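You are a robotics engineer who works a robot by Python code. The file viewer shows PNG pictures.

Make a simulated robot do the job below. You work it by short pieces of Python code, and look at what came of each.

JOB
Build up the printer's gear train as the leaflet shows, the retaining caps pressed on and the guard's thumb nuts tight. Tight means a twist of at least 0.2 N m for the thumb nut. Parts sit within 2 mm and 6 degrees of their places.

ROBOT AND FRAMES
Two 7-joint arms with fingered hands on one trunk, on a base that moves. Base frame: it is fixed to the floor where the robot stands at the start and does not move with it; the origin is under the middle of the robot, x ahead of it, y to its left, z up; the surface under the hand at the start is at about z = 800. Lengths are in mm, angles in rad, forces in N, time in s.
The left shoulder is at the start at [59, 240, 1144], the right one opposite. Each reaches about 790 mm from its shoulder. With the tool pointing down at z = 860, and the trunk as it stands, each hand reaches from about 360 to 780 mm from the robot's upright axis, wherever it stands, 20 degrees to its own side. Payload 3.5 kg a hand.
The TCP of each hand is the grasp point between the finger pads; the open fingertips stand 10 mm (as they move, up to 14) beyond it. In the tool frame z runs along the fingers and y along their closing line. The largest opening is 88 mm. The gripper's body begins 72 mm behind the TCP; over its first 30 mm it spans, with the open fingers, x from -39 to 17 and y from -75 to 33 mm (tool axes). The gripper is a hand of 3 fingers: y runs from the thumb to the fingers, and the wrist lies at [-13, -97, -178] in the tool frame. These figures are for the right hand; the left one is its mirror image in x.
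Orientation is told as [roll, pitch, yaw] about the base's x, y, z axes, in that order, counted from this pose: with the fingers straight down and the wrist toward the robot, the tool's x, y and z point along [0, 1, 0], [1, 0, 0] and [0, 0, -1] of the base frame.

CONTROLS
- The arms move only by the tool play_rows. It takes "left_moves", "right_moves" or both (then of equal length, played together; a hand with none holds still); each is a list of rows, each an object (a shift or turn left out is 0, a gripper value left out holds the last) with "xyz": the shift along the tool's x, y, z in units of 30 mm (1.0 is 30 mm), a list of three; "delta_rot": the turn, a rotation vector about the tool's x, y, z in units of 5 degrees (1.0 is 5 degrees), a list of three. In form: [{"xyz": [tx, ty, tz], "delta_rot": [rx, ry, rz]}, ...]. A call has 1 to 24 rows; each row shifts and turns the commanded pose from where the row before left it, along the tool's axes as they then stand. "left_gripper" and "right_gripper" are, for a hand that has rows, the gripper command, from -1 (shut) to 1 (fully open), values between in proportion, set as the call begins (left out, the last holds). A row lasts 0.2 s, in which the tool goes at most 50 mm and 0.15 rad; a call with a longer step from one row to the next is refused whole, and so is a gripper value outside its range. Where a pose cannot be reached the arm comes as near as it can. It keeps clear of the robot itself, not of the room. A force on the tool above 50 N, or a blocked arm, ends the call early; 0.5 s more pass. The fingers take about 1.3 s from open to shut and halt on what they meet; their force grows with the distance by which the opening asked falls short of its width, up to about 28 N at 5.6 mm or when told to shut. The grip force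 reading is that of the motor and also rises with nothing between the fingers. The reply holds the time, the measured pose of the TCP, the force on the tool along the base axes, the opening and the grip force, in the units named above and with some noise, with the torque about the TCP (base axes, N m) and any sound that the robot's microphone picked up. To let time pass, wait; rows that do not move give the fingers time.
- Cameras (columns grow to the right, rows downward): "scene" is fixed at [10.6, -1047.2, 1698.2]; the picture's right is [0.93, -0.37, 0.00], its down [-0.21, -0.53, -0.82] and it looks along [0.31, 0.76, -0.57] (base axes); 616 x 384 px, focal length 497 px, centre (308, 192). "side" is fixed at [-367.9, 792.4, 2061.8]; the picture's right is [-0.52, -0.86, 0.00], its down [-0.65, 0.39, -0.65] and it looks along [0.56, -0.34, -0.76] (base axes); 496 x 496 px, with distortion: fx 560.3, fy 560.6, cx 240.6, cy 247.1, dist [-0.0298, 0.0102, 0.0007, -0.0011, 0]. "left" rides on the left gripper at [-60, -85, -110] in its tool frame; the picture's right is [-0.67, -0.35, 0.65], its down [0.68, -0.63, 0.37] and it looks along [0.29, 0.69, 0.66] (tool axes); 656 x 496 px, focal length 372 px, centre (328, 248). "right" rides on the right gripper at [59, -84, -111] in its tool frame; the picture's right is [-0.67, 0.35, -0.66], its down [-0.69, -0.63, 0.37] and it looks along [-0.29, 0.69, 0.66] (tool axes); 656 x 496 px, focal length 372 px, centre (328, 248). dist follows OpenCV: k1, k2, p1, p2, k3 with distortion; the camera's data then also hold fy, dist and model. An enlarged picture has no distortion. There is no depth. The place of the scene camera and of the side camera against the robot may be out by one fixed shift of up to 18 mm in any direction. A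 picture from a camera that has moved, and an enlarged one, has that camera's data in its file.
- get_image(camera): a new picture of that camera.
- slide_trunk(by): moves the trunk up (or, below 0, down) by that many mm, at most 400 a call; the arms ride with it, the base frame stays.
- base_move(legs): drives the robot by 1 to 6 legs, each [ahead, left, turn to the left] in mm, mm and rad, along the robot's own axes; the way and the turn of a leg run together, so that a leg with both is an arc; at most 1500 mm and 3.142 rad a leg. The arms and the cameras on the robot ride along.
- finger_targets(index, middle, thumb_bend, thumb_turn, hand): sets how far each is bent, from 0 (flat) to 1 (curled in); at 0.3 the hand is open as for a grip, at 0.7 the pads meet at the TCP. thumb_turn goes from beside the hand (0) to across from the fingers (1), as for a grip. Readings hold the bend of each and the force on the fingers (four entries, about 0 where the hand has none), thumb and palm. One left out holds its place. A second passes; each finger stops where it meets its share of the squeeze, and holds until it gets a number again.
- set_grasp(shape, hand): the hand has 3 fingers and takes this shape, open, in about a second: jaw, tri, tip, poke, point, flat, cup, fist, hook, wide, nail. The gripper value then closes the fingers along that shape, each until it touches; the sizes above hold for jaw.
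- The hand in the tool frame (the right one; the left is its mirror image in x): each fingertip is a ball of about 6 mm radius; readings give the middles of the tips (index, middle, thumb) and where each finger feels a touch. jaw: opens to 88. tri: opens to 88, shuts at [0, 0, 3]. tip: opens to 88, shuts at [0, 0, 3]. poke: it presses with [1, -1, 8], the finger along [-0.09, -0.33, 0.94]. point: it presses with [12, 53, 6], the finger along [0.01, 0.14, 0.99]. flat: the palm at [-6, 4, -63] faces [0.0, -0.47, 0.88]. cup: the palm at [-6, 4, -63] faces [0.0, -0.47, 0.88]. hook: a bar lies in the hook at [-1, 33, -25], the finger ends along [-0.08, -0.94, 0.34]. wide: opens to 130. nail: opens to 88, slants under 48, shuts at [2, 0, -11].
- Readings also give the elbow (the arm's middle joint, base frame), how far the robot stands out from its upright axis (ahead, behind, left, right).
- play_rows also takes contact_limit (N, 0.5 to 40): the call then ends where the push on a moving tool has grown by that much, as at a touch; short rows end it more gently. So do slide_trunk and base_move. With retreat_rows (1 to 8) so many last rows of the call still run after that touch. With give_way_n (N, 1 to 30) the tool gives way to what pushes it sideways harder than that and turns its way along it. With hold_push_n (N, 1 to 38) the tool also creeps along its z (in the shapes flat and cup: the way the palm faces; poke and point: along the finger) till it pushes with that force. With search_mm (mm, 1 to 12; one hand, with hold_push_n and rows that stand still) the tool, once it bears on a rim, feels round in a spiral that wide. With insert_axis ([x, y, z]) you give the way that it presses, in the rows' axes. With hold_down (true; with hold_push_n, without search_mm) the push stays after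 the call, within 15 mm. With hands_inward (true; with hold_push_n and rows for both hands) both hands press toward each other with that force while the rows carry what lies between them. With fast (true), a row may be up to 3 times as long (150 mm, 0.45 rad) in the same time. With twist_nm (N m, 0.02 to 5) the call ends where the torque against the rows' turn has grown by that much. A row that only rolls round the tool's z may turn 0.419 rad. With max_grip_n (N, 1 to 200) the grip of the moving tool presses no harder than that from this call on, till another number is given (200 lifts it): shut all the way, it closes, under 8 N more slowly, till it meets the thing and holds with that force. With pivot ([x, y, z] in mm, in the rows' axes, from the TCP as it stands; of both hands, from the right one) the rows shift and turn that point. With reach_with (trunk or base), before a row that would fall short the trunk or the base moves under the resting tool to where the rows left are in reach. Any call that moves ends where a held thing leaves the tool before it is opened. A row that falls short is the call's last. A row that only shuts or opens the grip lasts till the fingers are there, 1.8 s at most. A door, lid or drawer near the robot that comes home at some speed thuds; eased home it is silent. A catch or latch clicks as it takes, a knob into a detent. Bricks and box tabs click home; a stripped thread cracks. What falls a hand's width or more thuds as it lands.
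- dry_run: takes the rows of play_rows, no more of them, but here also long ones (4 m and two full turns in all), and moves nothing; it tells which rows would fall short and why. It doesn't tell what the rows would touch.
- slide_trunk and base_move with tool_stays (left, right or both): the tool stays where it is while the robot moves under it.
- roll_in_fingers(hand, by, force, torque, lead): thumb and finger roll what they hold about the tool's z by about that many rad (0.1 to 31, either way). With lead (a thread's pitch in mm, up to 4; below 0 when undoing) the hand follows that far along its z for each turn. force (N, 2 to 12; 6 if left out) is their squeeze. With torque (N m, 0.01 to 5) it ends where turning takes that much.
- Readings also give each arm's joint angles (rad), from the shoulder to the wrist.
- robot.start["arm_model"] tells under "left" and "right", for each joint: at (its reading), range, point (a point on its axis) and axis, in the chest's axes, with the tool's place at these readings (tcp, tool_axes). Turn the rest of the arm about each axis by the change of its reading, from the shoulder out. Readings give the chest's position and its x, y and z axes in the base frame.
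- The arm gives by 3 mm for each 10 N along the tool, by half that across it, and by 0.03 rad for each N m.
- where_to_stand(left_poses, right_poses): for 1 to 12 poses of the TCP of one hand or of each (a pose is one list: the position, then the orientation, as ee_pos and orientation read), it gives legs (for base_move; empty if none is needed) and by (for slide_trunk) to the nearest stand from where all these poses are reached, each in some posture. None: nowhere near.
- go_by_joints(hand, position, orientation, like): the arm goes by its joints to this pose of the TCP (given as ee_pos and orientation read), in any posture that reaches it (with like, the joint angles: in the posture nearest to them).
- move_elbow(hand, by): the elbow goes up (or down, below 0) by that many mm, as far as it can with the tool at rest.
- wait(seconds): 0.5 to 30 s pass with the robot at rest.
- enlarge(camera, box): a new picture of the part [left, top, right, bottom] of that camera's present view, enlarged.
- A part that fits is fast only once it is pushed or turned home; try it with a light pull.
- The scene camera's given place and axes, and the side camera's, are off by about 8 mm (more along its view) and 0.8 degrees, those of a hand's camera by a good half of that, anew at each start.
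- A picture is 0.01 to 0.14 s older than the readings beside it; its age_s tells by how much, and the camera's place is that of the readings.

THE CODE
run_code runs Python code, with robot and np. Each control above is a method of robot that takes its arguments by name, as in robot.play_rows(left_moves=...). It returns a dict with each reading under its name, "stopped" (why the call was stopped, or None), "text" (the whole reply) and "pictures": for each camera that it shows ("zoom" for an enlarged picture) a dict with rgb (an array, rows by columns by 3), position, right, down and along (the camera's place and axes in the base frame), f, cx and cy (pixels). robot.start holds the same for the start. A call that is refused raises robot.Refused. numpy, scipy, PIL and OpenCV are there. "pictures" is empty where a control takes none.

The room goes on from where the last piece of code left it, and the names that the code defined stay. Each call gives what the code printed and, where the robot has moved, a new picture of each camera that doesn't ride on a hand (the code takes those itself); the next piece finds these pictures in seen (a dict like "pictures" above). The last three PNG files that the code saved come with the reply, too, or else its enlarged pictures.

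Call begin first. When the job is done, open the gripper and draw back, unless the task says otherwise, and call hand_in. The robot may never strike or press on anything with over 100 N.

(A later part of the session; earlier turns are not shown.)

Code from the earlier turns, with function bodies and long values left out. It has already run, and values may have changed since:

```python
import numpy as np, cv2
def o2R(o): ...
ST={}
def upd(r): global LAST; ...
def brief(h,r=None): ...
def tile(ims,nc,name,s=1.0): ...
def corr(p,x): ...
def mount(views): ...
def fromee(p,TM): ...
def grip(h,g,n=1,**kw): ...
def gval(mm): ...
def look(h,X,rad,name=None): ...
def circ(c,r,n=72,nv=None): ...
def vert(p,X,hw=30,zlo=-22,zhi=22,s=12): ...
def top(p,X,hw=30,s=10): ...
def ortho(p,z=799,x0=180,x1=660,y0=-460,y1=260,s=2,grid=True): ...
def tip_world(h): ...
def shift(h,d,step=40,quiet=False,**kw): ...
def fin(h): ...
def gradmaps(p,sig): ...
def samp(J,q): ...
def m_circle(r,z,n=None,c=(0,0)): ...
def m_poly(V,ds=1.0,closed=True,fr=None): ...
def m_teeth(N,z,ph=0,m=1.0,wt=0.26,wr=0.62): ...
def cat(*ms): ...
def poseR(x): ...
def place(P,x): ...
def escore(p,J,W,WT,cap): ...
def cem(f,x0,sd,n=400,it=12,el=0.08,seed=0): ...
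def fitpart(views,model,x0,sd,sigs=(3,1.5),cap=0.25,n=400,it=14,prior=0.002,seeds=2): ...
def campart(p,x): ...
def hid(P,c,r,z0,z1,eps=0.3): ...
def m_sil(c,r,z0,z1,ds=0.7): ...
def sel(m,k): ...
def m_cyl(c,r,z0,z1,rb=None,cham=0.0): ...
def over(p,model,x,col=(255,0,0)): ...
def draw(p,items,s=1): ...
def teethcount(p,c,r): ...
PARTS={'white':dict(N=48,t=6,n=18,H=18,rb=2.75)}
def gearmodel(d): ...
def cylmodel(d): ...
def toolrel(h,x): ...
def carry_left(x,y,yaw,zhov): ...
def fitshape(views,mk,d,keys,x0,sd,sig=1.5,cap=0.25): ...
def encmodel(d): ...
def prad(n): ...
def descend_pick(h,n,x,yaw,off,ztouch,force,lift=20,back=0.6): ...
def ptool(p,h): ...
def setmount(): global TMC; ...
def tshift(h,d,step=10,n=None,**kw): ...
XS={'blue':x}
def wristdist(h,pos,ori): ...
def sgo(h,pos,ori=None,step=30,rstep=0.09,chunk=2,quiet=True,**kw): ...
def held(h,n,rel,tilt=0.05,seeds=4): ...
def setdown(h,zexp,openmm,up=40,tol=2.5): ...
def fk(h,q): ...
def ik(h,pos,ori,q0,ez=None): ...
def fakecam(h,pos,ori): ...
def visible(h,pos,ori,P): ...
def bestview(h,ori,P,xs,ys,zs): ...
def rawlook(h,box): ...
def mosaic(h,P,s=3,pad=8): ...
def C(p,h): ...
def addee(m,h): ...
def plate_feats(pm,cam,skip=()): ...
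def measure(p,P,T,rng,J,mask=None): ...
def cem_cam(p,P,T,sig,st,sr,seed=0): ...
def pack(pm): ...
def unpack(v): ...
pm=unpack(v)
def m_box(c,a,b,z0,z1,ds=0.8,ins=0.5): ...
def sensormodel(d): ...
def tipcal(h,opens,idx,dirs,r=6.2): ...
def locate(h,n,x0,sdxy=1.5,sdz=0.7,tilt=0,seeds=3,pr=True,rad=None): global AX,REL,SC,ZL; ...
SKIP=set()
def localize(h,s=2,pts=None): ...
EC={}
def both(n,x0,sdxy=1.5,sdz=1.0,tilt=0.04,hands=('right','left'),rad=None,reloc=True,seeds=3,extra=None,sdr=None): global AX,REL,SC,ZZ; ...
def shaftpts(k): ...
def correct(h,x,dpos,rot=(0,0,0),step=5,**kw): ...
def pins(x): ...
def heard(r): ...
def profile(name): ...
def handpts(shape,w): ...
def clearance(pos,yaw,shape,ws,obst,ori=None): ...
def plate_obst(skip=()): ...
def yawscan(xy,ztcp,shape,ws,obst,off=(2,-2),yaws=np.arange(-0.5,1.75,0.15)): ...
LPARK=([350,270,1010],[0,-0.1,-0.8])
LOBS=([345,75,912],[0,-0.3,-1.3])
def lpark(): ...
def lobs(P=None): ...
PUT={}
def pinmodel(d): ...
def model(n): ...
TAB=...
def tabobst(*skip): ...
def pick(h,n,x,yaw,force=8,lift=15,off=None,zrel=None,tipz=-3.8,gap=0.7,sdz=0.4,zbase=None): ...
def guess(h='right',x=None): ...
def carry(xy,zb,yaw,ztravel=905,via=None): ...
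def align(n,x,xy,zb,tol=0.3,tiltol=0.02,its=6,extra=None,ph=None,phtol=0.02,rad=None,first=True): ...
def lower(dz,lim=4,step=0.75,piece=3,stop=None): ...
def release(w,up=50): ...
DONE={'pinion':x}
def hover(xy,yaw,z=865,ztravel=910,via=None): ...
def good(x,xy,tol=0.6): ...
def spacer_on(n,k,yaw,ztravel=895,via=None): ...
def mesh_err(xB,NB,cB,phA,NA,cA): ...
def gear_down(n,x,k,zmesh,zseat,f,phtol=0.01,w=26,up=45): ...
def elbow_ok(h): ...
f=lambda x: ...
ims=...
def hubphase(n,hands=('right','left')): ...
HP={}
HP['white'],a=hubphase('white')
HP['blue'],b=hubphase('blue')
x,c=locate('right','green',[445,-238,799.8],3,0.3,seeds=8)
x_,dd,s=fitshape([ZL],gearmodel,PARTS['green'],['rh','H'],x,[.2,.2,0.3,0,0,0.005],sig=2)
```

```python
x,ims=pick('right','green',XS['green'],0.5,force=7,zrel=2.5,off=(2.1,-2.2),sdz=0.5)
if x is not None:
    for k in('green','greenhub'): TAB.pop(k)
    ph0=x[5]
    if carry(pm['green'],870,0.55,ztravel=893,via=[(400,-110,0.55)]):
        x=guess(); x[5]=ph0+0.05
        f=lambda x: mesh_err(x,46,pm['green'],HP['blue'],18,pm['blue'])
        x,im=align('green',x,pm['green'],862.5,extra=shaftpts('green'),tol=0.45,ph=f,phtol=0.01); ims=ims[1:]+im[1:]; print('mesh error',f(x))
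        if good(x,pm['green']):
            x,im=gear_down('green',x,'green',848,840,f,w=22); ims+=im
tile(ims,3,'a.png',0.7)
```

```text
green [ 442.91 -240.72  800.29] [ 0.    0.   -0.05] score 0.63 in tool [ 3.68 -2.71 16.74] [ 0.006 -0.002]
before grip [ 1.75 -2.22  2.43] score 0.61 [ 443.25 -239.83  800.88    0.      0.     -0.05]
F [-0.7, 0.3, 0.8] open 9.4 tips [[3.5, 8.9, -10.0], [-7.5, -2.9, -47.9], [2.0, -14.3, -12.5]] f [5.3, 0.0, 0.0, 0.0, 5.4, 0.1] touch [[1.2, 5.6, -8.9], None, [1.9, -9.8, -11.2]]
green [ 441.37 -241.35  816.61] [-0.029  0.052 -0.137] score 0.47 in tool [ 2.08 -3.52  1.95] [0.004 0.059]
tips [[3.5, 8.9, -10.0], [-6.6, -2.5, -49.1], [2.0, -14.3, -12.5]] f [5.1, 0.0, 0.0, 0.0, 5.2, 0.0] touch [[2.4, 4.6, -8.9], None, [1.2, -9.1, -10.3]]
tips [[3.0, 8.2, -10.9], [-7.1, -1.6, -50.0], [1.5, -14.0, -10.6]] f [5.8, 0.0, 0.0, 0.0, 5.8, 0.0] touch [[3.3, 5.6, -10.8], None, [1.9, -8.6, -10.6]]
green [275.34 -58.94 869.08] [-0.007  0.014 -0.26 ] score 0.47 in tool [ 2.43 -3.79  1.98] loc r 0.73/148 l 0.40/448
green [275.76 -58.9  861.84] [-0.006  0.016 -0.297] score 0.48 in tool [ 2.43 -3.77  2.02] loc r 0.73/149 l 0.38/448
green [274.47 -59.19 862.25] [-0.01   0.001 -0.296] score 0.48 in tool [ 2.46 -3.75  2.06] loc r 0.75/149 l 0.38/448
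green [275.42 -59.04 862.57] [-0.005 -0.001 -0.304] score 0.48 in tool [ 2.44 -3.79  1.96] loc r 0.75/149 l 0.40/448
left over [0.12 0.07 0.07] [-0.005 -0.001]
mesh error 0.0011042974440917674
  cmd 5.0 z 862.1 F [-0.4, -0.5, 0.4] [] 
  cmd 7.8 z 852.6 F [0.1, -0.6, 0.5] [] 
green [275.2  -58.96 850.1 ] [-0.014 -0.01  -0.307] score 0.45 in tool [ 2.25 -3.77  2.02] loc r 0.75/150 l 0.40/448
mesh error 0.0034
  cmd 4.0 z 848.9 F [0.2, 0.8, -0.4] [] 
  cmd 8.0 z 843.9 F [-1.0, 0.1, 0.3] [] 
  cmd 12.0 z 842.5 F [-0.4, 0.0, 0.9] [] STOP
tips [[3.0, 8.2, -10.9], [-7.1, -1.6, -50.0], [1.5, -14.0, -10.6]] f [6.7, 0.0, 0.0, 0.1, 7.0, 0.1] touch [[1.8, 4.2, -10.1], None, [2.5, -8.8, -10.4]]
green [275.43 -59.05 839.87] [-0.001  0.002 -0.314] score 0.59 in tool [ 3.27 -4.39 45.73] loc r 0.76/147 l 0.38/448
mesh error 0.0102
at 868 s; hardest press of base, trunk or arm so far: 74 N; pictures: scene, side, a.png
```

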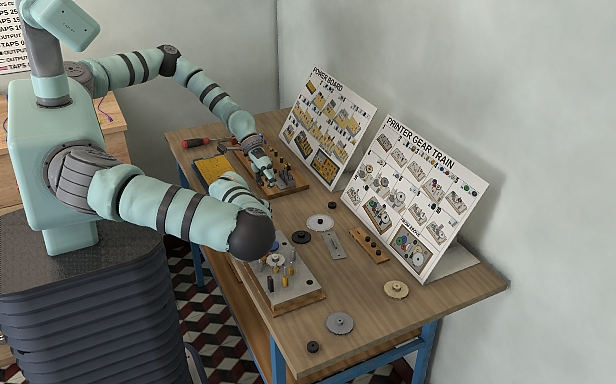

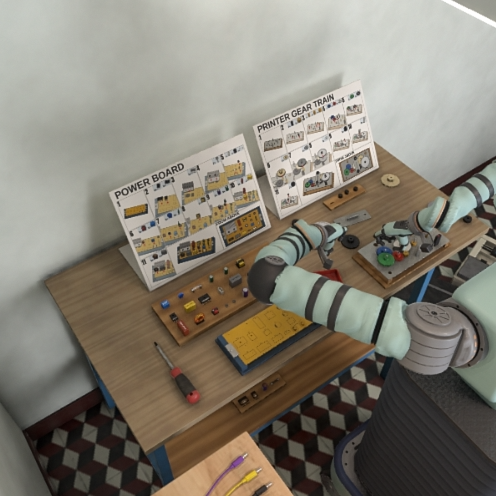

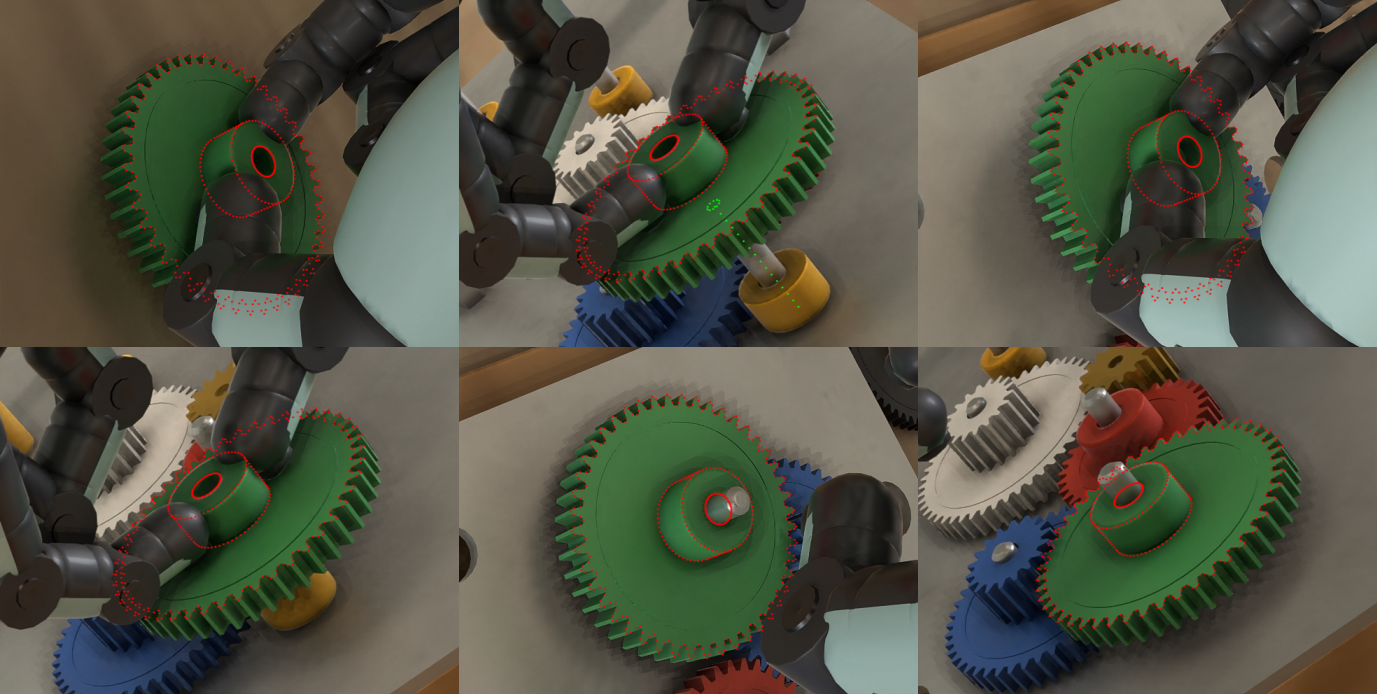

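```python
import ast
files=['helpers.py']+[f'h{i}.py' for i in range(2,13)]
SRC={}
for f in files:
    t=open(f).read()
    try:
        tr=ast.parse(t)
        for nd in tr.body:
            if isinstance(nd,ast.FunctionDef): SRC[nd.name]=(f,ast.get_source_segment(t,nd))
    except Exception as e: print(f,e)
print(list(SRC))
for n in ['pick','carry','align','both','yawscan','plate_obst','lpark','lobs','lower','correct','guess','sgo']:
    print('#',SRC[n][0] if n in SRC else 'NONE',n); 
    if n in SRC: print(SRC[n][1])
```

```text
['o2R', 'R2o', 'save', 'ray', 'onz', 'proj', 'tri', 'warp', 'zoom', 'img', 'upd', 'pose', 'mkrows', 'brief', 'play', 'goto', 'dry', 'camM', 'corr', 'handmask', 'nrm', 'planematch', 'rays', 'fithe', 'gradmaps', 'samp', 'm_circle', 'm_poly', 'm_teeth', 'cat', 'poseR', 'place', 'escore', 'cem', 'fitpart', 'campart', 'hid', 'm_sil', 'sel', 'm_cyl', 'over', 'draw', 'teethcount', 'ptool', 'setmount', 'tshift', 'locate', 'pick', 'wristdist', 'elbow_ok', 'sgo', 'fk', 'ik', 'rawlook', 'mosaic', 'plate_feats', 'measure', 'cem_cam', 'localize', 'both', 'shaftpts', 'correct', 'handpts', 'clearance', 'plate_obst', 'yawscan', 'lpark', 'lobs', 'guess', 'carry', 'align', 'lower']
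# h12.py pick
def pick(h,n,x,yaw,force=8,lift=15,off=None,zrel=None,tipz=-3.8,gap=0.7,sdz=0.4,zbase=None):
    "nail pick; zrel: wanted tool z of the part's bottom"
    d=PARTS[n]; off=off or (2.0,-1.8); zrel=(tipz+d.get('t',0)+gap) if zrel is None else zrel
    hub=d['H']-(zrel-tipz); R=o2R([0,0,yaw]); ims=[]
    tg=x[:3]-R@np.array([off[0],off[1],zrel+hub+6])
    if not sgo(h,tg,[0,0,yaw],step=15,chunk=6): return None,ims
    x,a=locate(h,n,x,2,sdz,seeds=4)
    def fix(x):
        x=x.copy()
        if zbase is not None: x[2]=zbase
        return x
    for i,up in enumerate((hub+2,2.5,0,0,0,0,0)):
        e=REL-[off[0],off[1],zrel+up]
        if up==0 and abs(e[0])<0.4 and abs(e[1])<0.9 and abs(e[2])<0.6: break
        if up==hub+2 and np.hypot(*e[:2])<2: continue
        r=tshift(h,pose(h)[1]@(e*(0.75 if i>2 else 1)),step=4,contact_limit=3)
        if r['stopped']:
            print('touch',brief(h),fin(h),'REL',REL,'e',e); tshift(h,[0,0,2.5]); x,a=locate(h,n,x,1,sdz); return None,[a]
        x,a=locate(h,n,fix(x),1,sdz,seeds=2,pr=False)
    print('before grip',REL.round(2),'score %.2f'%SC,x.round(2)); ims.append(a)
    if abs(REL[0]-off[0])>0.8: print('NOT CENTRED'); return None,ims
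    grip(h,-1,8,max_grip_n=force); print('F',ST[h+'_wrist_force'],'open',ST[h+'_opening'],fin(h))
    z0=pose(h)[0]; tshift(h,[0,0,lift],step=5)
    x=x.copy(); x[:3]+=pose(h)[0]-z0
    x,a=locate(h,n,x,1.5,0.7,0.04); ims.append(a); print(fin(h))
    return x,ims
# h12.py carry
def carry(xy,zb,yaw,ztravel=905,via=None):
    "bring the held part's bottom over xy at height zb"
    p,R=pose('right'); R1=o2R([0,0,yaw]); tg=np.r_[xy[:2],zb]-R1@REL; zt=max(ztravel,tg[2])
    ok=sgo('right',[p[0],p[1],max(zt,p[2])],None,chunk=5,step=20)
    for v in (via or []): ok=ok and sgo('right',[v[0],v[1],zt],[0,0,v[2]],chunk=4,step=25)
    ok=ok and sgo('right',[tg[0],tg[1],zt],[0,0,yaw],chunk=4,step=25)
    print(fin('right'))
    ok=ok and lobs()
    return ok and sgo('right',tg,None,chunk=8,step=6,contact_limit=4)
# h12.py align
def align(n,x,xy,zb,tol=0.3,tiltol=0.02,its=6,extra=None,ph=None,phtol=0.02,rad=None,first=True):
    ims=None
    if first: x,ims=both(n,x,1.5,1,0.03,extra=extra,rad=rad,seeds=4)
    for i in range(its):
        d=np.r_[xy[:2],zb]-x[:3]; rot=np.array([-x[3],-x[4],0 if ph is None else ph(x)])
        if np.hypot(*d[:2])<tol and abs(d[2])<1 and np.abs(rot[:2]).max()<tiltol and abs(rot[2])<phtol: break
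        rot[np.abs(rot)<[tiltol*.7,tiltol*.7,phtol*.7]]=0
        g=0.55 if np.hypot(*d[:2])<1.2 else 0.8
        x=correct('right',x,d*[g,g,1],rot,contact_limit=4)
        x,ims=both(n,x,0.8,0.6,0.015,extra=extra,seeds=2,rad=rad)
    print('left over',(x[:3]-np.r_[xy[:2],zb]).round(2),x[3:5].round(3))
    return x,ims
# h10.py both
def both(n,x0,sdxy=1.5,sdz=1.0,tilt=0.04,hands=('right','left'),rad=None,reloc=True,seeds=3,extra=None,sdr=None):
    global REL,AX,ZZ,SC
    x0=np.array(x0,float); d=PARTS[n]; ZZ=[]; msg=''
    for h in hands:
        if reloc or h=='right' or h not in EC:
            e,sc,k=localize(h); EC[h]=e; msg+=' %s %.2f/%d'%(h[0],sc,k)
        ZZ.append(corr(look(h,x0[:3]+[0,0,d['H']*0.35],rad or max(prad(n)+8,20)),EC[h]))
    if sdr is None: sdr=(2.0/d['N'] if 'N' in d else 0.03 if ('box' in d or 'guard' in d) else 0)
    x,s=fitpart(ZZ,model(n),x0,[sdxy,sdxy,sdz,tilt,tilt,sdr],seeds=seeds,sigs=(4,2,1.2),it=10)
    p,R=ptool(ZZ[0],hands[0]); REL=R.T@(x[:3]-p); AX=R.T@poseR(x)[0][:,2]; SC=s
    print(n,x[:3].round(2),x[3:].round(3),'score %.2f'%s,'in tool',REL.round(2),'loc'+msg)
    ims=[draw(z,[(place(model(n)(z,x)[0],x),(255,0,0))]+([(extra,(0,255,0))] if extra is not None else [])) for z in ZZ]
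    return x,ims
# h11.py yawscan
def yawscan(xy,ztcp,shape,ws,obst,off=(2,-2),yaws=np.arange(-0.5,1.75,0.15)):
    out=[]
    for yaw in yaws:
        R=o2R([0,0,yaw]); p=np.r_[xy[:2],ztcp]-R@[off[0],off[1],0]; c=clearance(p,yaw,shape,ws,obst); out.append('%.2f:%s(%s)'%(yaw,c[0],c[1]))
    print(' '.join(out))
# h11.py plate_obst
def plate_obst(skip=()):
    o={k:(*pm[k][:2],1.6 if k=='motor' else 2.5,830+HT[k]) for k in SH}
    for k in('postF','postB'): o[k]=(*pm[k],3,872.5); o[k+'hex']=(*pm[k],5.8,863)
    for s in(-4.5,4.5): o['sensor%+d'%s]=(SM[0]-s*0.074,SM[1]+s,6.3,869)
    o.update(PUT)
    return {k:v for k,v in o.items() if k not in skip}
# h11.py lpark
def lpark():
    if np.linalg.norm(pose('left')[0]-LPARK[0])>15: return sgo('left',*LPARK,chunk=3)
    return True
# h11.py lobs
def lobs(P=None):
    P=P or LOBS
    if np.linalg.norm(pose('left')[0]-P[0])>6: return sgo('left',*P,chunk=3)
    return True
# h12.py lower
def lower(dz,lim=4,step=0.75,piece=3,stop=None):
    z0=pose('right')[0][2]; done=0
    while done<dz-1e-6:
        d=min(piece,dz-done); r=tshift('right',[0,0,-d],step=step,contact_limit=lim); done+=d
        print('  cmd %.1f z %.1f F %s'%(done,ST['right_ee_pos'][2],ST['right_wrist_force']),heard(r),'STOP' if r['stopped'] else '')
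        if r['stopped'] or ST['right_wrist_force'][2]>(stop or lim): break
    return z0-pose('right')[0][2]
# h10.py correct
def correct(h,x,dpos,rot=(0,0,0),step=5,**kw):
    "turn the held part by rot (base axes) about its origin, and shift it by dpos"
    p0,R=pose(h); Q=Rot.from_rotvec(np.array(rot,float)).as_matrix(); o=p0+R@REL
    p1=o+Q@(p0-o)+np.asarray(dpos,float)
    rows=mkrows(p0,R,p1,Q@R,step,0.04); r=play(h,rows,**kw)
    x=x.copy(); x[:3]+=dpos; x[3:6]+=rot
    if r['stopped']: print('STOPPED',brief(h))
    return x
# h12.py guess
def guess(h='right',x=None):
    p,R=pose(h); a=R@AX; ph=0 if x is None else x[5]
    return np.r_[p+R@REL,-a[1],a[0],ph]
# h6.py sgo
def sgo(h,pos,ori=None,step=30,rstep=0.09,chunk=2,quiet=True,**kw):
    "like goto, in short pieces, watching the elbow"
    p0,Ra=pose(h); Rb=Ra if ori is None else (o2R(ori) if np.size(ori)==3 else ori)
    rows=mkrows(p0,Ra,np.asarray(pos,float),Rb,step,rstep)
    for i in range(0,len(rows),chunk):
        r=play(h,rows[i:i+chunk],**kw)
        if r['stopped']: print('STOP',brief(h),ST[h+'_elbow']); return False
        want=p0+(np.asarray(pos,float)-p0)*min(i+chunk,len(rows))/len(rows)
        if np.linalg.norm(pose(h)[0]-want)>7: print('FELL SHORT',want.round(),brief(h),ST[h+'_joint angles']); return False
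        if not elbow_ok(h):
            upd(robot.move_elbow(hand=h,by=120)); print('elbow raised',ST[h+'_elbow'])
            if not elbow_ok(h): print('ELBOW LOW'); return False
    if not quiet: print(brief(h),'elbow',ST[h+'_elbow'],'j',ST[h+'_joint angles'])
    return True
at 868 s; hardest press of base, trunk or arm so far: 74 N; pictures: none, as the robot has not moved
```

```python
PUT['greeng']=(*pm['green'][:2],24,846); PUT['greenhub']=(*pm['green'][:2],7.5,854)
x0=XS['dark'].copy()
yawscan(x0[:2],803,'nail',(12,30),tabobst('dark'))
yawscan(pm['dark'][:2],843.7,'nail',(12,30),plate_obst(('dark','spSd')))
print(LPARK,LOBS,brief('right'),brief('left'))
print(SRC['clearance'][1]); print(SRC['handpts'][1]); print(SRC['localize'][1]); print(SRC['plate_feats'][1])
```

```text
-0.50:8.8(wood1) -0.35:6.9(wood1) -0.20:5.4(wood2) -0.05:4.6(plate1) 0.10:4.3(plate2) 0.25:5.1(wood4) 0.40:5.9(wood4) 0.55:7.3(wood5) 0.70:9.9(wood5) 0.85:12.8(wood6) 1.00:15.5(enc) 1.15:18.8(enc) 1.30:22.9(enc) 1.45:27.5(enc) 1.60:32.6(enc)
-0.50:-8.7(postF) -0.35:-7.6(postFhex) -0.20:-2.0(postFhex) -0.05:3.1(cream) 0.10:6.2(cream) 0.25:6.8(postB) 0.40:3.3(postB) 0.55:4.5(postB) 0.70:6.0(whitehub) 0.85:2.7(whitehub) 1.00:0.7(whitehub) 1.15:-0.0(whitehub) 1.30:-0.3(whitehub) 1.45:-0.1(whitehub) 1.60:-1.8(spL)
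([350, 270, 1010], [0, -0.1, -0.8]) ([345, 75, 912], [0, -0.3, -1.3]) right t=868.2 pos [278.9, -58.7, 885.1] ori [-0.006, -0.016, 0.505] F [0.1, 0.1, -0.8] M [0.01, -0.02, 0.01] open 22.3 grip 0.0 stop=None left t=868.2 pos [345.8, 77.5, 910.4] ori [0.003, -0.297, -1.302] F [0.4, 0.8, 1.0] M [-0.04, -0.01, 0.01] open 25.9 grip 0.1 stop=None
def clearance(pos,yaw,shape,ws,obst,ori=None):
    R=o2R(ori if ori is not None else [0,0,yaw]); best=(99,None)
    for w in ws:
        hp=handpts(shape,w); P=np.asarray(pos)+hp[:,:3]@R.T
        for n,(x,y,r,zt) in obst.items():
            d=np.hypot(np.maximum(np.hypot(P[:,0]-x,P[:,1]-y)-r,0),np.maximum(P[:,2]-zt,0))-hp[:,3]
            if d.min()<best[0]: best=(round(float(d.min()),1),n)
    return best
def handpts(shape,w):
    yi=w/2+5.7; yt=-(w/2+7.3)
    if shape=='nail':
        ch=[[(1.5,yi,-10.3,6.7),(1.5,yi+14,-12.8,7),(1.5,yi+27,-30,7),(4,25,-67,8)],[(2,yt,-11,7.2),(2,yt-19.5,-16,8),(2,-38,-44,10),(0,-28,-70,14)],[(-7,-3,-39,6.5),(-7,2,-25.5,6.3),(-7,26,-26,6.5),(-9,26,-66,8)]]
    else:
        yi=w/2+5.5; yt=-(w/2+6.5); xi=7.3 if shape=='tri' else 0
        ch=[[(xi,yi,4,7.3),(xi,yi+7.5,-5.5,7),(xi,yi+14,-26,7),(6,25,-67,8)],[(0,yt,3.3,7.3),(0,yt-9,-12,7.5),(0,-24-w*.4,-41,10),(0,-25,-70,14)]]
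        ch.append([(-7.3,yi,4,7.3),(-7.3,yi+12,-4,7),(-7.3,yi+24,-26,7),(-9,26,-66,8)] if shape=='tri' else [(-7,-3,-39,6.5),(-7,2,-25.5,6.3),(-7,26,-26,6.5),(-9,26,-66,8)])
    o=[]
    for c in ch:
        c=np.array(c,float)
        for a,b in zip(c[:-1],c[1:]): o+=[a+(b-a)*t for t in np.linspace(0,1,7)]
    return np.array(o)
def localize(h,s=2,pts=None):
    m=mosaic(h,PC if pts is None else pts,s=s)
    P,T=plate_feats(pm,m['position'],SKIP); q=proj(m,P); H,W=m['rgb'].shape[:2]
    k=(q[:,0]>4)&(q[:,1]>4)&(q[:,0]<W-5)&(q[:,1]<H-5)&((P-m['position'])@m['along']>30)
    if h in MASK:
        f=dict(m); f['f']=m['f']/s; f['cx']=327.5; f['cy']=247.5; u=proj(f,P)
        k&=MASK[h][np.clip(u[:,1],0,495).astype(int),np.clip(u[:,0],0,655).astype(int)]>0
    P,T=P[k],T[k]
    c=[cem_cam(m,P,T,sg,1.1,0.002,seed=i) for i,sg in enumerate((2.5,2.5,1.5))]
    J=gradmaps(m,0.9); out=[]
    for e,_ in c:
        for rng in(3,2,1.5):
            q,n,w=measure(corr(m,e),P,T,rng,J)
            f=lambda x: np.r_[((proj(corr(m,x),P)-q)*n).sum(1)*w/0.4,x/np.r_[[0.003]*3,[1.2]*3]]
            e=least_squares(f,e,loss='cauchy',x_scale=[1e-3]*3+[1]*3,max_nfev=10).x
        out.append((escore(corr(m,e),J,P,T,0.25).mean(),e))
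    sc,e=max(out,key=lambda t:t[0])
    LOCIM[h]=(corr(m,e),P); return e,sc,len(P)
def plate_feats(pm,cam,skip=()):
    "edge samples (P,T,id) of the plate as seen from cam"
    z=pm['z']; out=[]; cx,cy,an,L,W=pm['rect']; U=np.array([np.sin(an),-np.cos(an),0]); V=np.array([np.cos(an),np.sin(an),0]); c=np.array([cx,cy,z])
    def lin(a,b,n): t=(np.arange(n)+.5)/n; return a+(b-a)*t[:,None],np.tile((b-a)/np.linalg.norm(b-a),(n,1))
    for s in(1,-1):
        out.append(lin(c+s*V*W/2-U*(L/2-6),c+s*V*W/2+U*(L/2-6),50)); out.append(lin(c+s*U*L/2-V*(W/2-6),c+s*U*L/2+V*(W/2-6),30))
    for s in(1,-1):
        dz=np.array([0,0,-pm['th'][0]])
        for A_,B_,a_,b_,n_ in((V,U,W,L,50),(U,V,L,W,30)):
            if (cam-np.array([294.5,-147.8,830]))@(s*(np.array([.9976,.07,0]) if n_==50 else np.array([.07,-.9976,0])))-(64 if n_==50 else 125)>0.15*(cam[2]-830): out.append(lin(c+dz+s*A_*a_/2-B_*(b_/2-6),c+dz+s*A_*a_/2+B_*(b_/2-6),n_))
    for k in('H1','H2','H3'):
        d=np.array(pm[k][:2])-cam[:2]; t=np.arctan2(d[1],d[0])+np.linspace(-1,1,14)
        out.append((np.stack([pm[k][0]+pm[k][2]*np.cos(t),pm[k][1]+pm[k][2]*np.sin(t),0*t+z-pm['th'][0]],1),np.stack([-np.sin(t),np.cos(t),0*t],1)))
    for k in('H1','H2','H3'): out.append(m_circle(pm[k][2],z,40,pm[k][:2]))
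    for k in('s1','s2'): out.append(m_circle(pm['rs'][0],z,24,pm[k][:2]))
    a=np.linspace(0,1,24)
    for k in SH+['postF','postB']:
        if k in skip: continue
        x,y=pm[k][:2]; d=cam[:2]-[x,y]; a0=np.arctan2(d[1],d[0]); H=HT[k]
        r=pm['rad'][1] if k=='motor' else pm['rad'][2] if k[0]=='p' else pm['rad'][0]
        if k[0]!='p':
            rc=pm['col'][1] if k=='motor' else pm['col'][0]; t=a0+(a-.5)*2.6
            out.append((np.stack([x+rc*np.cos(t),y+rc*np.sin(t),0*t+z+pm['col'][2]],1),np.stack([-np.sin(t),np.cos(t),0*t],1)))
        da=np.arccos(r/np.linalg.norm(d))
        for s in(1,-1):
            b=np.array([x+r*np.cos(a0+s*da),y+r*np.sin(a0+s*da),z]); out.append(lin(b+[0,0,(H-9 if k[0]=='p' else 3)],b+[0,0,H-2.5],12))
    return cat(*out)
at 868 s; hardest press of base, trunk or arm so far: 74 N; pictures: none, as the robot has not moved
```

```python
print(lpark())
grip('right',gval(30),2)
print(hover(x0[:2]-o2R([0,0,.8])[:2,:2]@[1.8,-2.2],0.8,z=850,ztravel=910),brief('right'))
x,a=locate('right','dark',x0,3,0.6,seeds=5); tile([a],1,'a.png',1)
print(ST['right_joint angles'],ST['right_elbow'])
```

```text
True
True right t=879.6 pos [406.7, -39.5, 851.7] ori [0.0, -0.003, 0.797] F [0.3, 0.7, -0.7] M [0.0, 0.0, 0.0] open 29.1 grip 0.0 stop=None
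dark [404.48 -41.04 798.96] [0.    0.    0.009] score 0.71 in tool [ 1.65 -3.87 50.52] [0.001 0.002]
[1.304, 0.817, -1.58, 1.539, 1.218, -0.607, 0.712] [201.9, -331.3, 1157.7]
at 880 s; hardest press of base, trunk or arm so far: 74 N; pictures: scene, side, a.png
```

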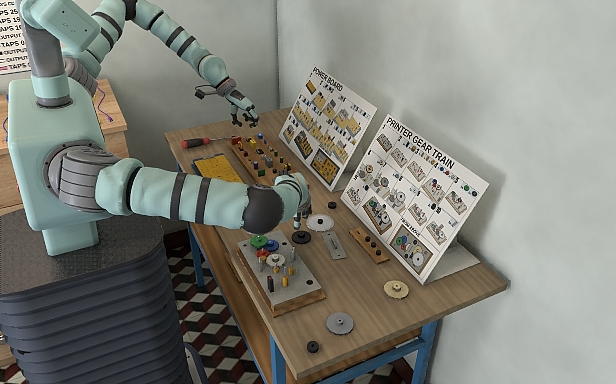

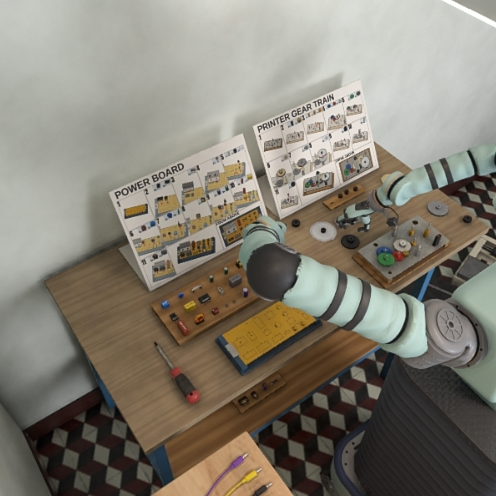

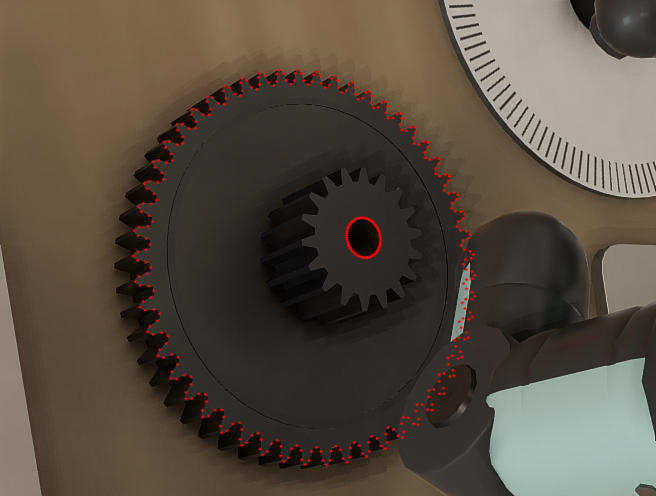

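```python
x[2]=799.8
x,ims=pick('right','dark',x,0.8,force=8,off=(1.8,-2.2),zrel=3.7)
tile(ims,2,'a.png',0.8); print(brief('right'))
```

```text
dark [405.5  -41.12 800.4 ] [0.    0.    0.009] score 0.67 in tool [ 3.98 -2.53 16.71] [-0.002 -0.008]
before grip [ 1.87 -2.04  4.08] score 0.58 [403.97 -41.24 799.62   0.     0.     0.01]
F [-0.1, 1.3, -0.9] open 12.0 tips [[2.6, 10.1, -10.4], [-7.5, -3.0, -47.6], [2.6, -14.3, -11.6]] f [6.4, 0.0, 0.1, 0.0, 6.5, 0.1] touch [[1.3, 7.0, -10.4], None, [1.2, -10.3, -9.7]]
dark [403.23 -41.1  815.54] [-0.001  0.022 -0.022] score 0.56 in tool [ 2.58 -2.39  3.72] [-0.017  0.008]
tips [[2.6, 10.1, -10.4], [-7.5, -1.7, -48.9], [2.6, -14.3, -11.6]] f [6.4, 0.0, 0.0, 0.1, 6.5, 0.0] touch [[1.9, 7.1, -9.8], None, [0.4, -10.0, -8.8]]
right t=887.5 pos [404.5, -40.5, 819.1] ori [-0.002, 0.006, 0.798] F [-0.1, -0.1, -0.3] M [0.02, 0.03, -0.03] open 12.0 grip 8.3 stop=None
at 888 s; hardest press of base, trunk or arm so far: 74 N; pictures: scene, side, a.png
```

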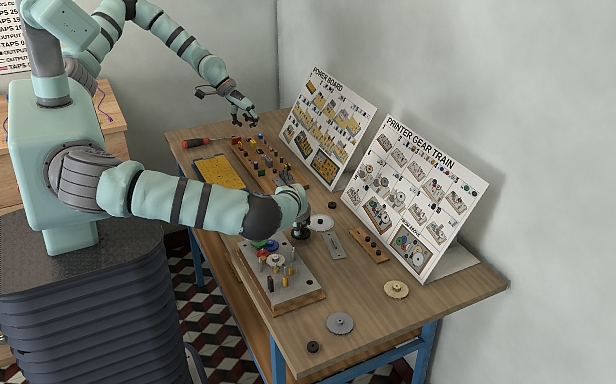

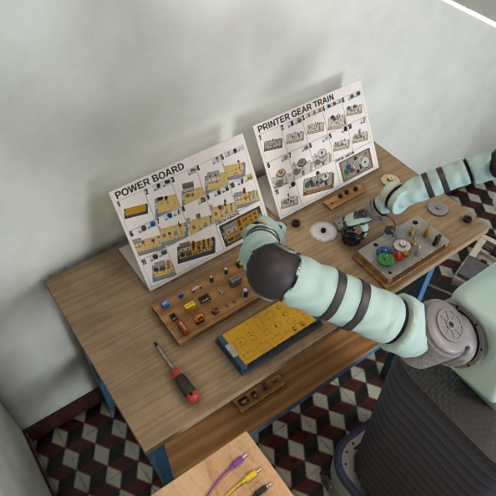

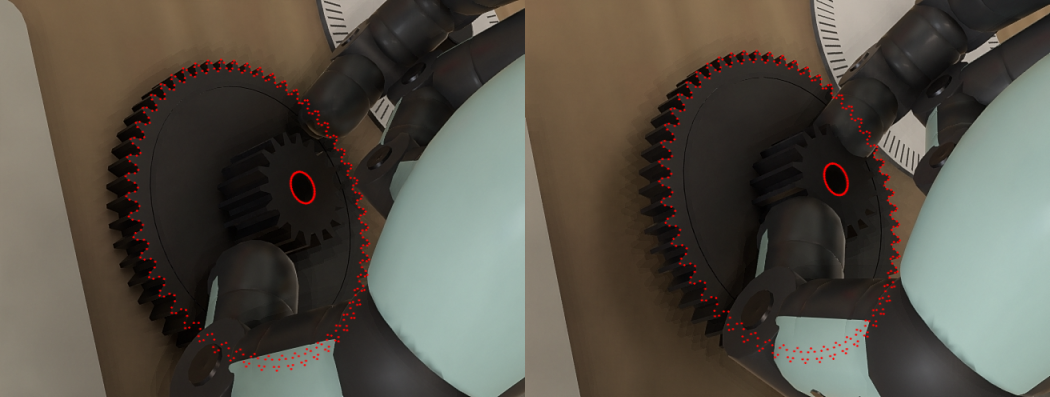

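```python
ph0=x[5]+(0.25-0.8)
ok=carry(pm['dark'],861,0.25,ztravel=905); print(ok,brief('right'))
f=lambda x: mesh_err(x,54,pm['dark'],HP['white'],18,pm['white'])
if ok:
    x=guess(); x[5]=ph0
    x,ims=align('dark',x,pm['dark'],859.5,extra=shaftpts('dark'),ph=f); tile(ims,2,'a.png',0.9); print(f(x),fin('right'))
```

```text
tips [[2.6, 10.1, -10.4], [-7.5, -1.7, -48.9], [2.6, -14.3, -11.6]] f [6.4, 0.0, 0.1, 0.0, 6.4, 0.0] touch [[2.1, 7.3, -10.8], None, [0.9, -10.3, -10.2]]
True right t=896.7 pos [286.8, -177.0, 863.9] ori [0.003, -0.001, 0.244] F [-0.1, 0.5, -0.3] M [0.05, 0.01, -0.01] open 11.1 grip 8.0 stop=None
dark [ 283.67 -174.72  860.31] [ 0.037  0.006 -0.53 ] score 0.55 in tool [ 2.94 -3.32  3.51] loc r 0.54/261 l 0.59/448
dark [ 284.03 -172.36  859.28] [ 0.001  0.02  -0.518] score 0.55 in tool [ 3.25 -3.25  3.27] loc r 0.59/245 l 0.60/448
dark [ 284.31 -173.01  859.98] [ 0.005  0.    -0.516] score 0.55 in tool [ 3.28 -3.16  3.27] loc r 0.60/239 l 0.59/448
dark [ 284.46 -173.36  859.2 ] [ 0.006  0.    -0.515] score 0.55 in tool [ 3.31 -3.18  3.29] loc r 0.60/239 l 0.60/448
left over [ 0.18 -0.01 -0.3 ] [0.006 0.   ]
0.0052660907477524235 tips [[3.0, 10.6, -11.0], [-7.5, -1.7, -48.9], [1.8, -14.3, -12.2]] f [7.0, 0.0, 0.1, 0.0, 7.0, 0.0] touch [[2.0, 6.6, -10.4], None, [0.6, -10.1, -10.2]]
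at 899 s; hardest press of base, trunk or arm so far: 74 N; pictures: scene, side, a.png
```

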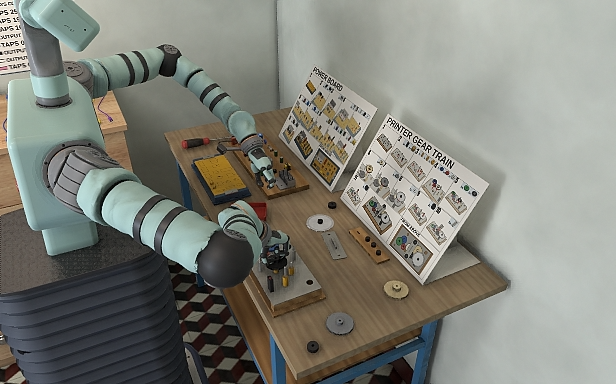

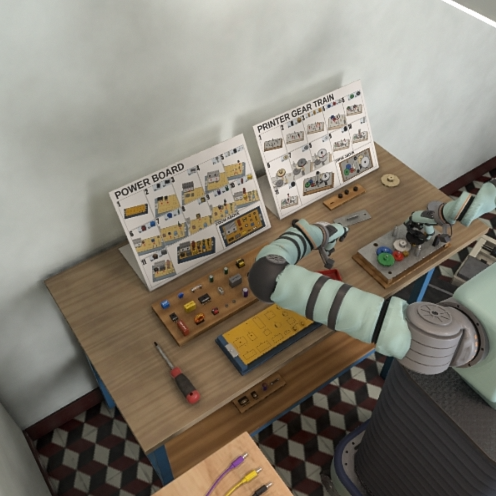

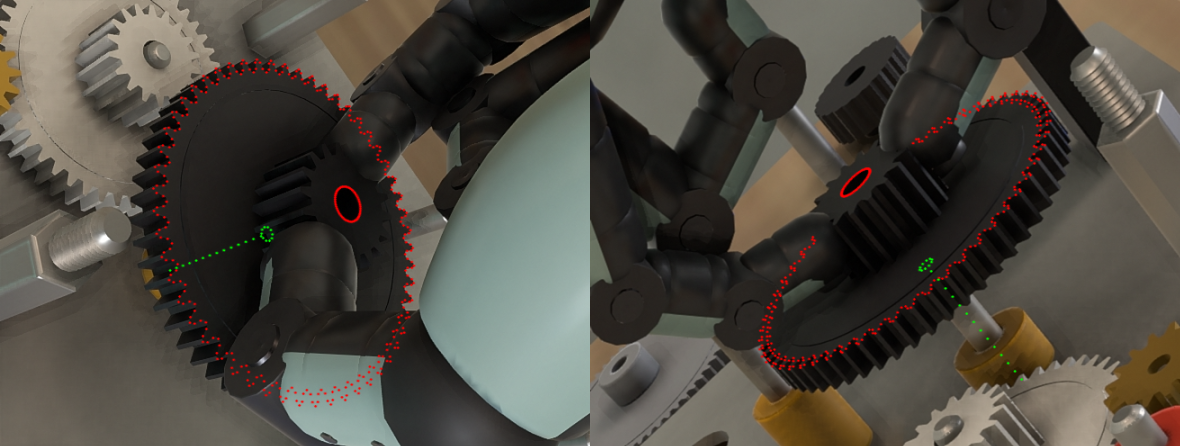

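```python
x,ims=gear_down('dark',x,'dark',848,840,f,w=26)
if ims: tile(ims,2,'a.png',0.8)
print(brief('right'))
```

```text
cmd 5.0 z 858.0 F [-0.9, -0.8, 0.4] [] 
  cmd 4.9 z 853.3 F [-0.2, -1.1, -0.4] [] 
dark [ 284.55 -173.56  849.36] [-0.049 -0.011 -0.507] score 0.45 in tool [ 2.37 -3.19  3.23] loc r 0.60/235 l 0.60/448
mesh error -0.0023
  cmd 4.0 z 849.9 F [-1.1, 0.2, -0.1] [] 
  cmd 8.0 z 848.8 F [-0.6, -1.1, 0.0] [] STOP
tips [[3.0, 10.6, -11.0], [-7.5, -1.7, -48.9], [1.8, -14.3, -12.2]] f [7.0, 0.1, 0.0, 0.1, 8.2, 0.1] touch [[1.7, 5.3, -10.6], None, [1.2, -9.7, -10.2]]
dark [ 284.65 -173.61  844.6 ] [-0.025 -0.004 -0.503] score 0.49 in tool [ 2.84 -3.35  3.16] loc r 0.64/217 l 0.59/448
not down
right t=905.3 pos [287.2, -174.5, 848.8] ori [-0.041, -0.008, 0.267] F [-0.6, -1.1, 0.0] M [0.03, 0.01, -0.04] open 11.6 grip 8.2 stop=stopped in row 3 (right hand): the force on the tool changed by as much as was asked; the commanded pose now lies on the row's line, as far along as the tool got
at 905 s; hardest press of base, trunk or arm so far: 74 N; pictures: scene, side, a.png
```

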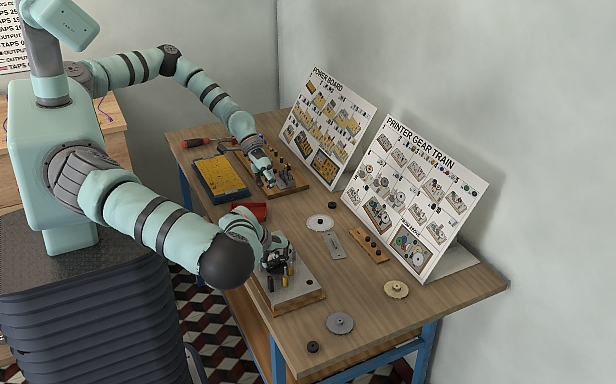

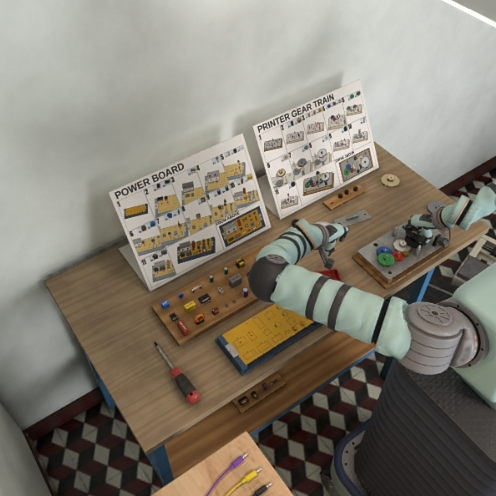

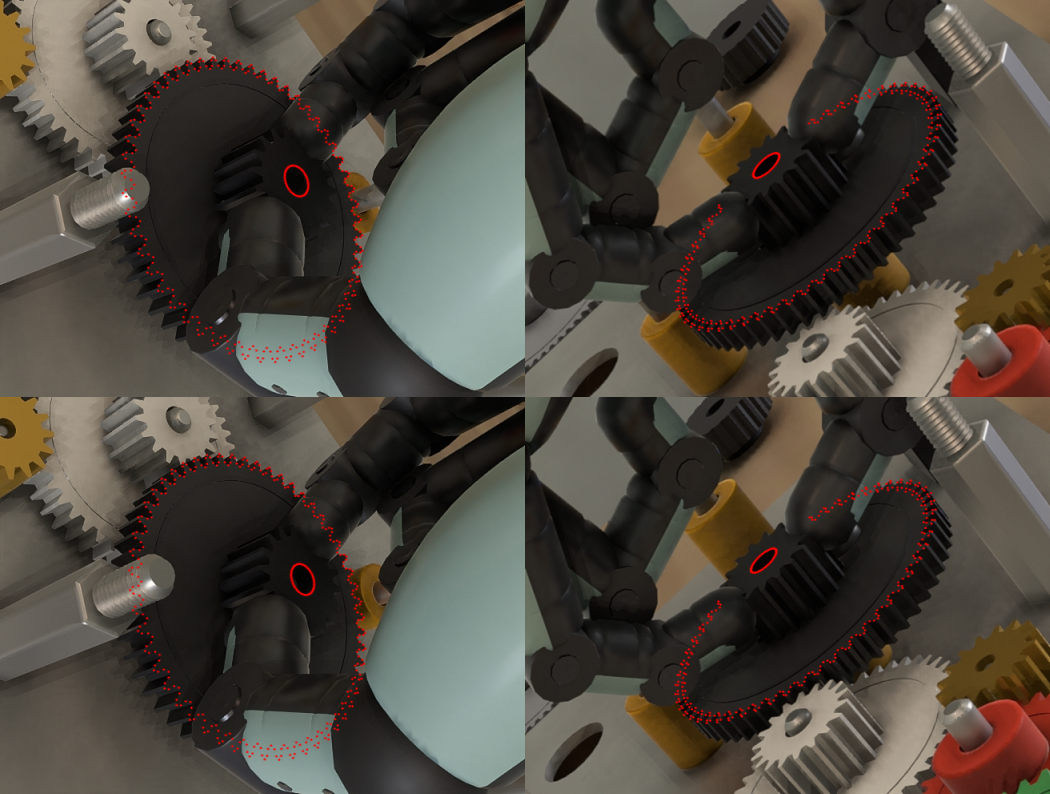

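```python
x=np.array([284.65,-173.61,844.6,-0.025,-0.004,-0.503])
x=correct('right',x,[-0.2,0.2,0],[0.02,0,0],contact_limit=4)
print(brief('right'),fin('right'))
dz=lower(7,lim=3.5,piece=3.5); x[2]-=dz
x,ims=both('dark',x,0.6,1,0.02,seeds=3); tile(ims,2,'a.png',0.9); print(f(x),fin('right'),brief('right'))
```

```text
right t=905.9 pos [287.1, -174.3, 848.7] ori [-0.018, -0.011, 0.265] F [-0.2, 0.2, -0.6] M [-0.03, -0.01, 0.0] open 11.7 grip 7.8 stop=None tips [[3.0, 10.6, -11.0], [-7.5, -1.7, -48.9], [1.8, -14.3, -12.2]] f [7.3, 0.0, 0.0, 0.1, 7.9, 0.0] touch [[2.7, 5.7, -10.0], None, [0.2, -9.9, -10.0]]
  cmd 3.5 z 845.3 F [0.3, -0.5, -0.2] [] 
  cmd 7.0 z 843.8 F [0.0, -0.4, 0.9] [] STOP
dark [ 284.05 -173.57  840.75] [-0.01   0.018 -0.493] score 0.27 in tool [ 2.66 -3.67  1.87] loc r 0.61/212 l 0.57/448
-0.016847825878060434 tips [[3.0, 10.6, -11.0], [-7.5, -1.7, -48.9], [1.8, -14.3, -12.2]] f [7.6, 0.1, 0.0, 0.1, 7.9, 0.0] touch [[2.0, 6.3, -10.5], None, [1.4, -9.6, -10.3]] right t=909.0 pos [286.7, -174.1, 843.8] ori [-0.02, -0.011, 0.265] F [0.0, -0.4, 0.9] M [-0.02, 0.0, 0.01] open 11.7 grip 7.4 stop=stopped in row 5 (right hand): the force on the tool changed by as much as was asked; the commanded pose now lies on the row's line, as far along as the tool got
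at 909 s; hardest press of base, trunk or arm so far: 74 N; pictures: scene, side, a.png
```

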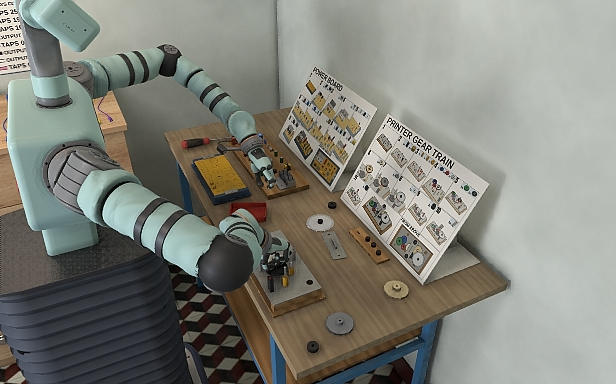

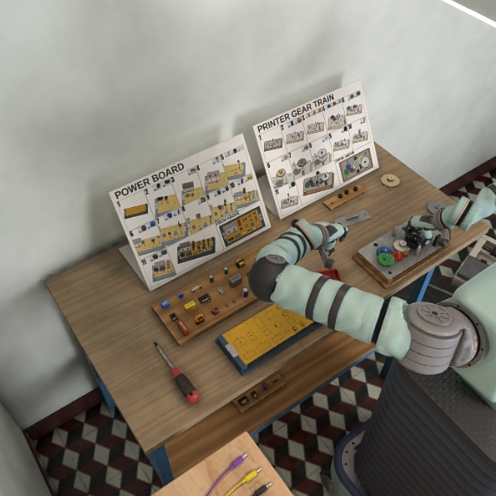

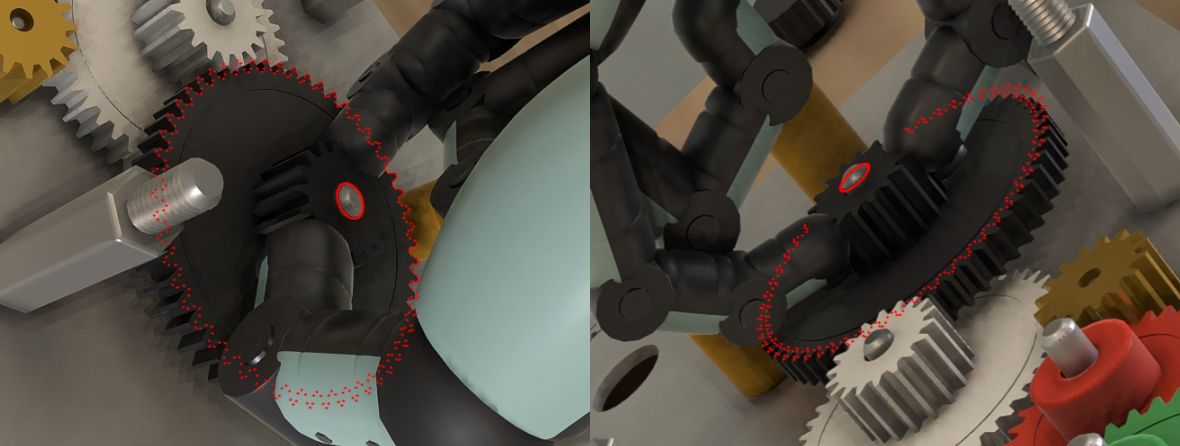

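```python
print(release(26,45))
x,ims=both('dark',[*pm['dark'],840,0,0,x[5]],0.4,0.7,0.01,seeds=5); print(f(x)); DONE['dark']=x; SKIP.add('dark')
HP['dark'],im=hubphase('dark'); tile(ims+[im],2,'a.png',0.8)
PUT['darkg']=(*pm['dark'][:2],28,846); PUT['darkhub']=(*pm['dark'][:2],10,857)
```

```text
True
dark [ 284.59 -173.36  839.88] [-0.     0.    -0.508] score 0.51 in tool [ 3.64 -3.44 47.31] loc r 0.59/247 l 0.58/448
-0.002186725466674526
dark hub [ 284.592 -173.343  839.882    0.       0.      -0.081] 0.65
at 914 s; hardest press of base, trunk or arm so far: 74 N; pictures: scene, side, a.png
```

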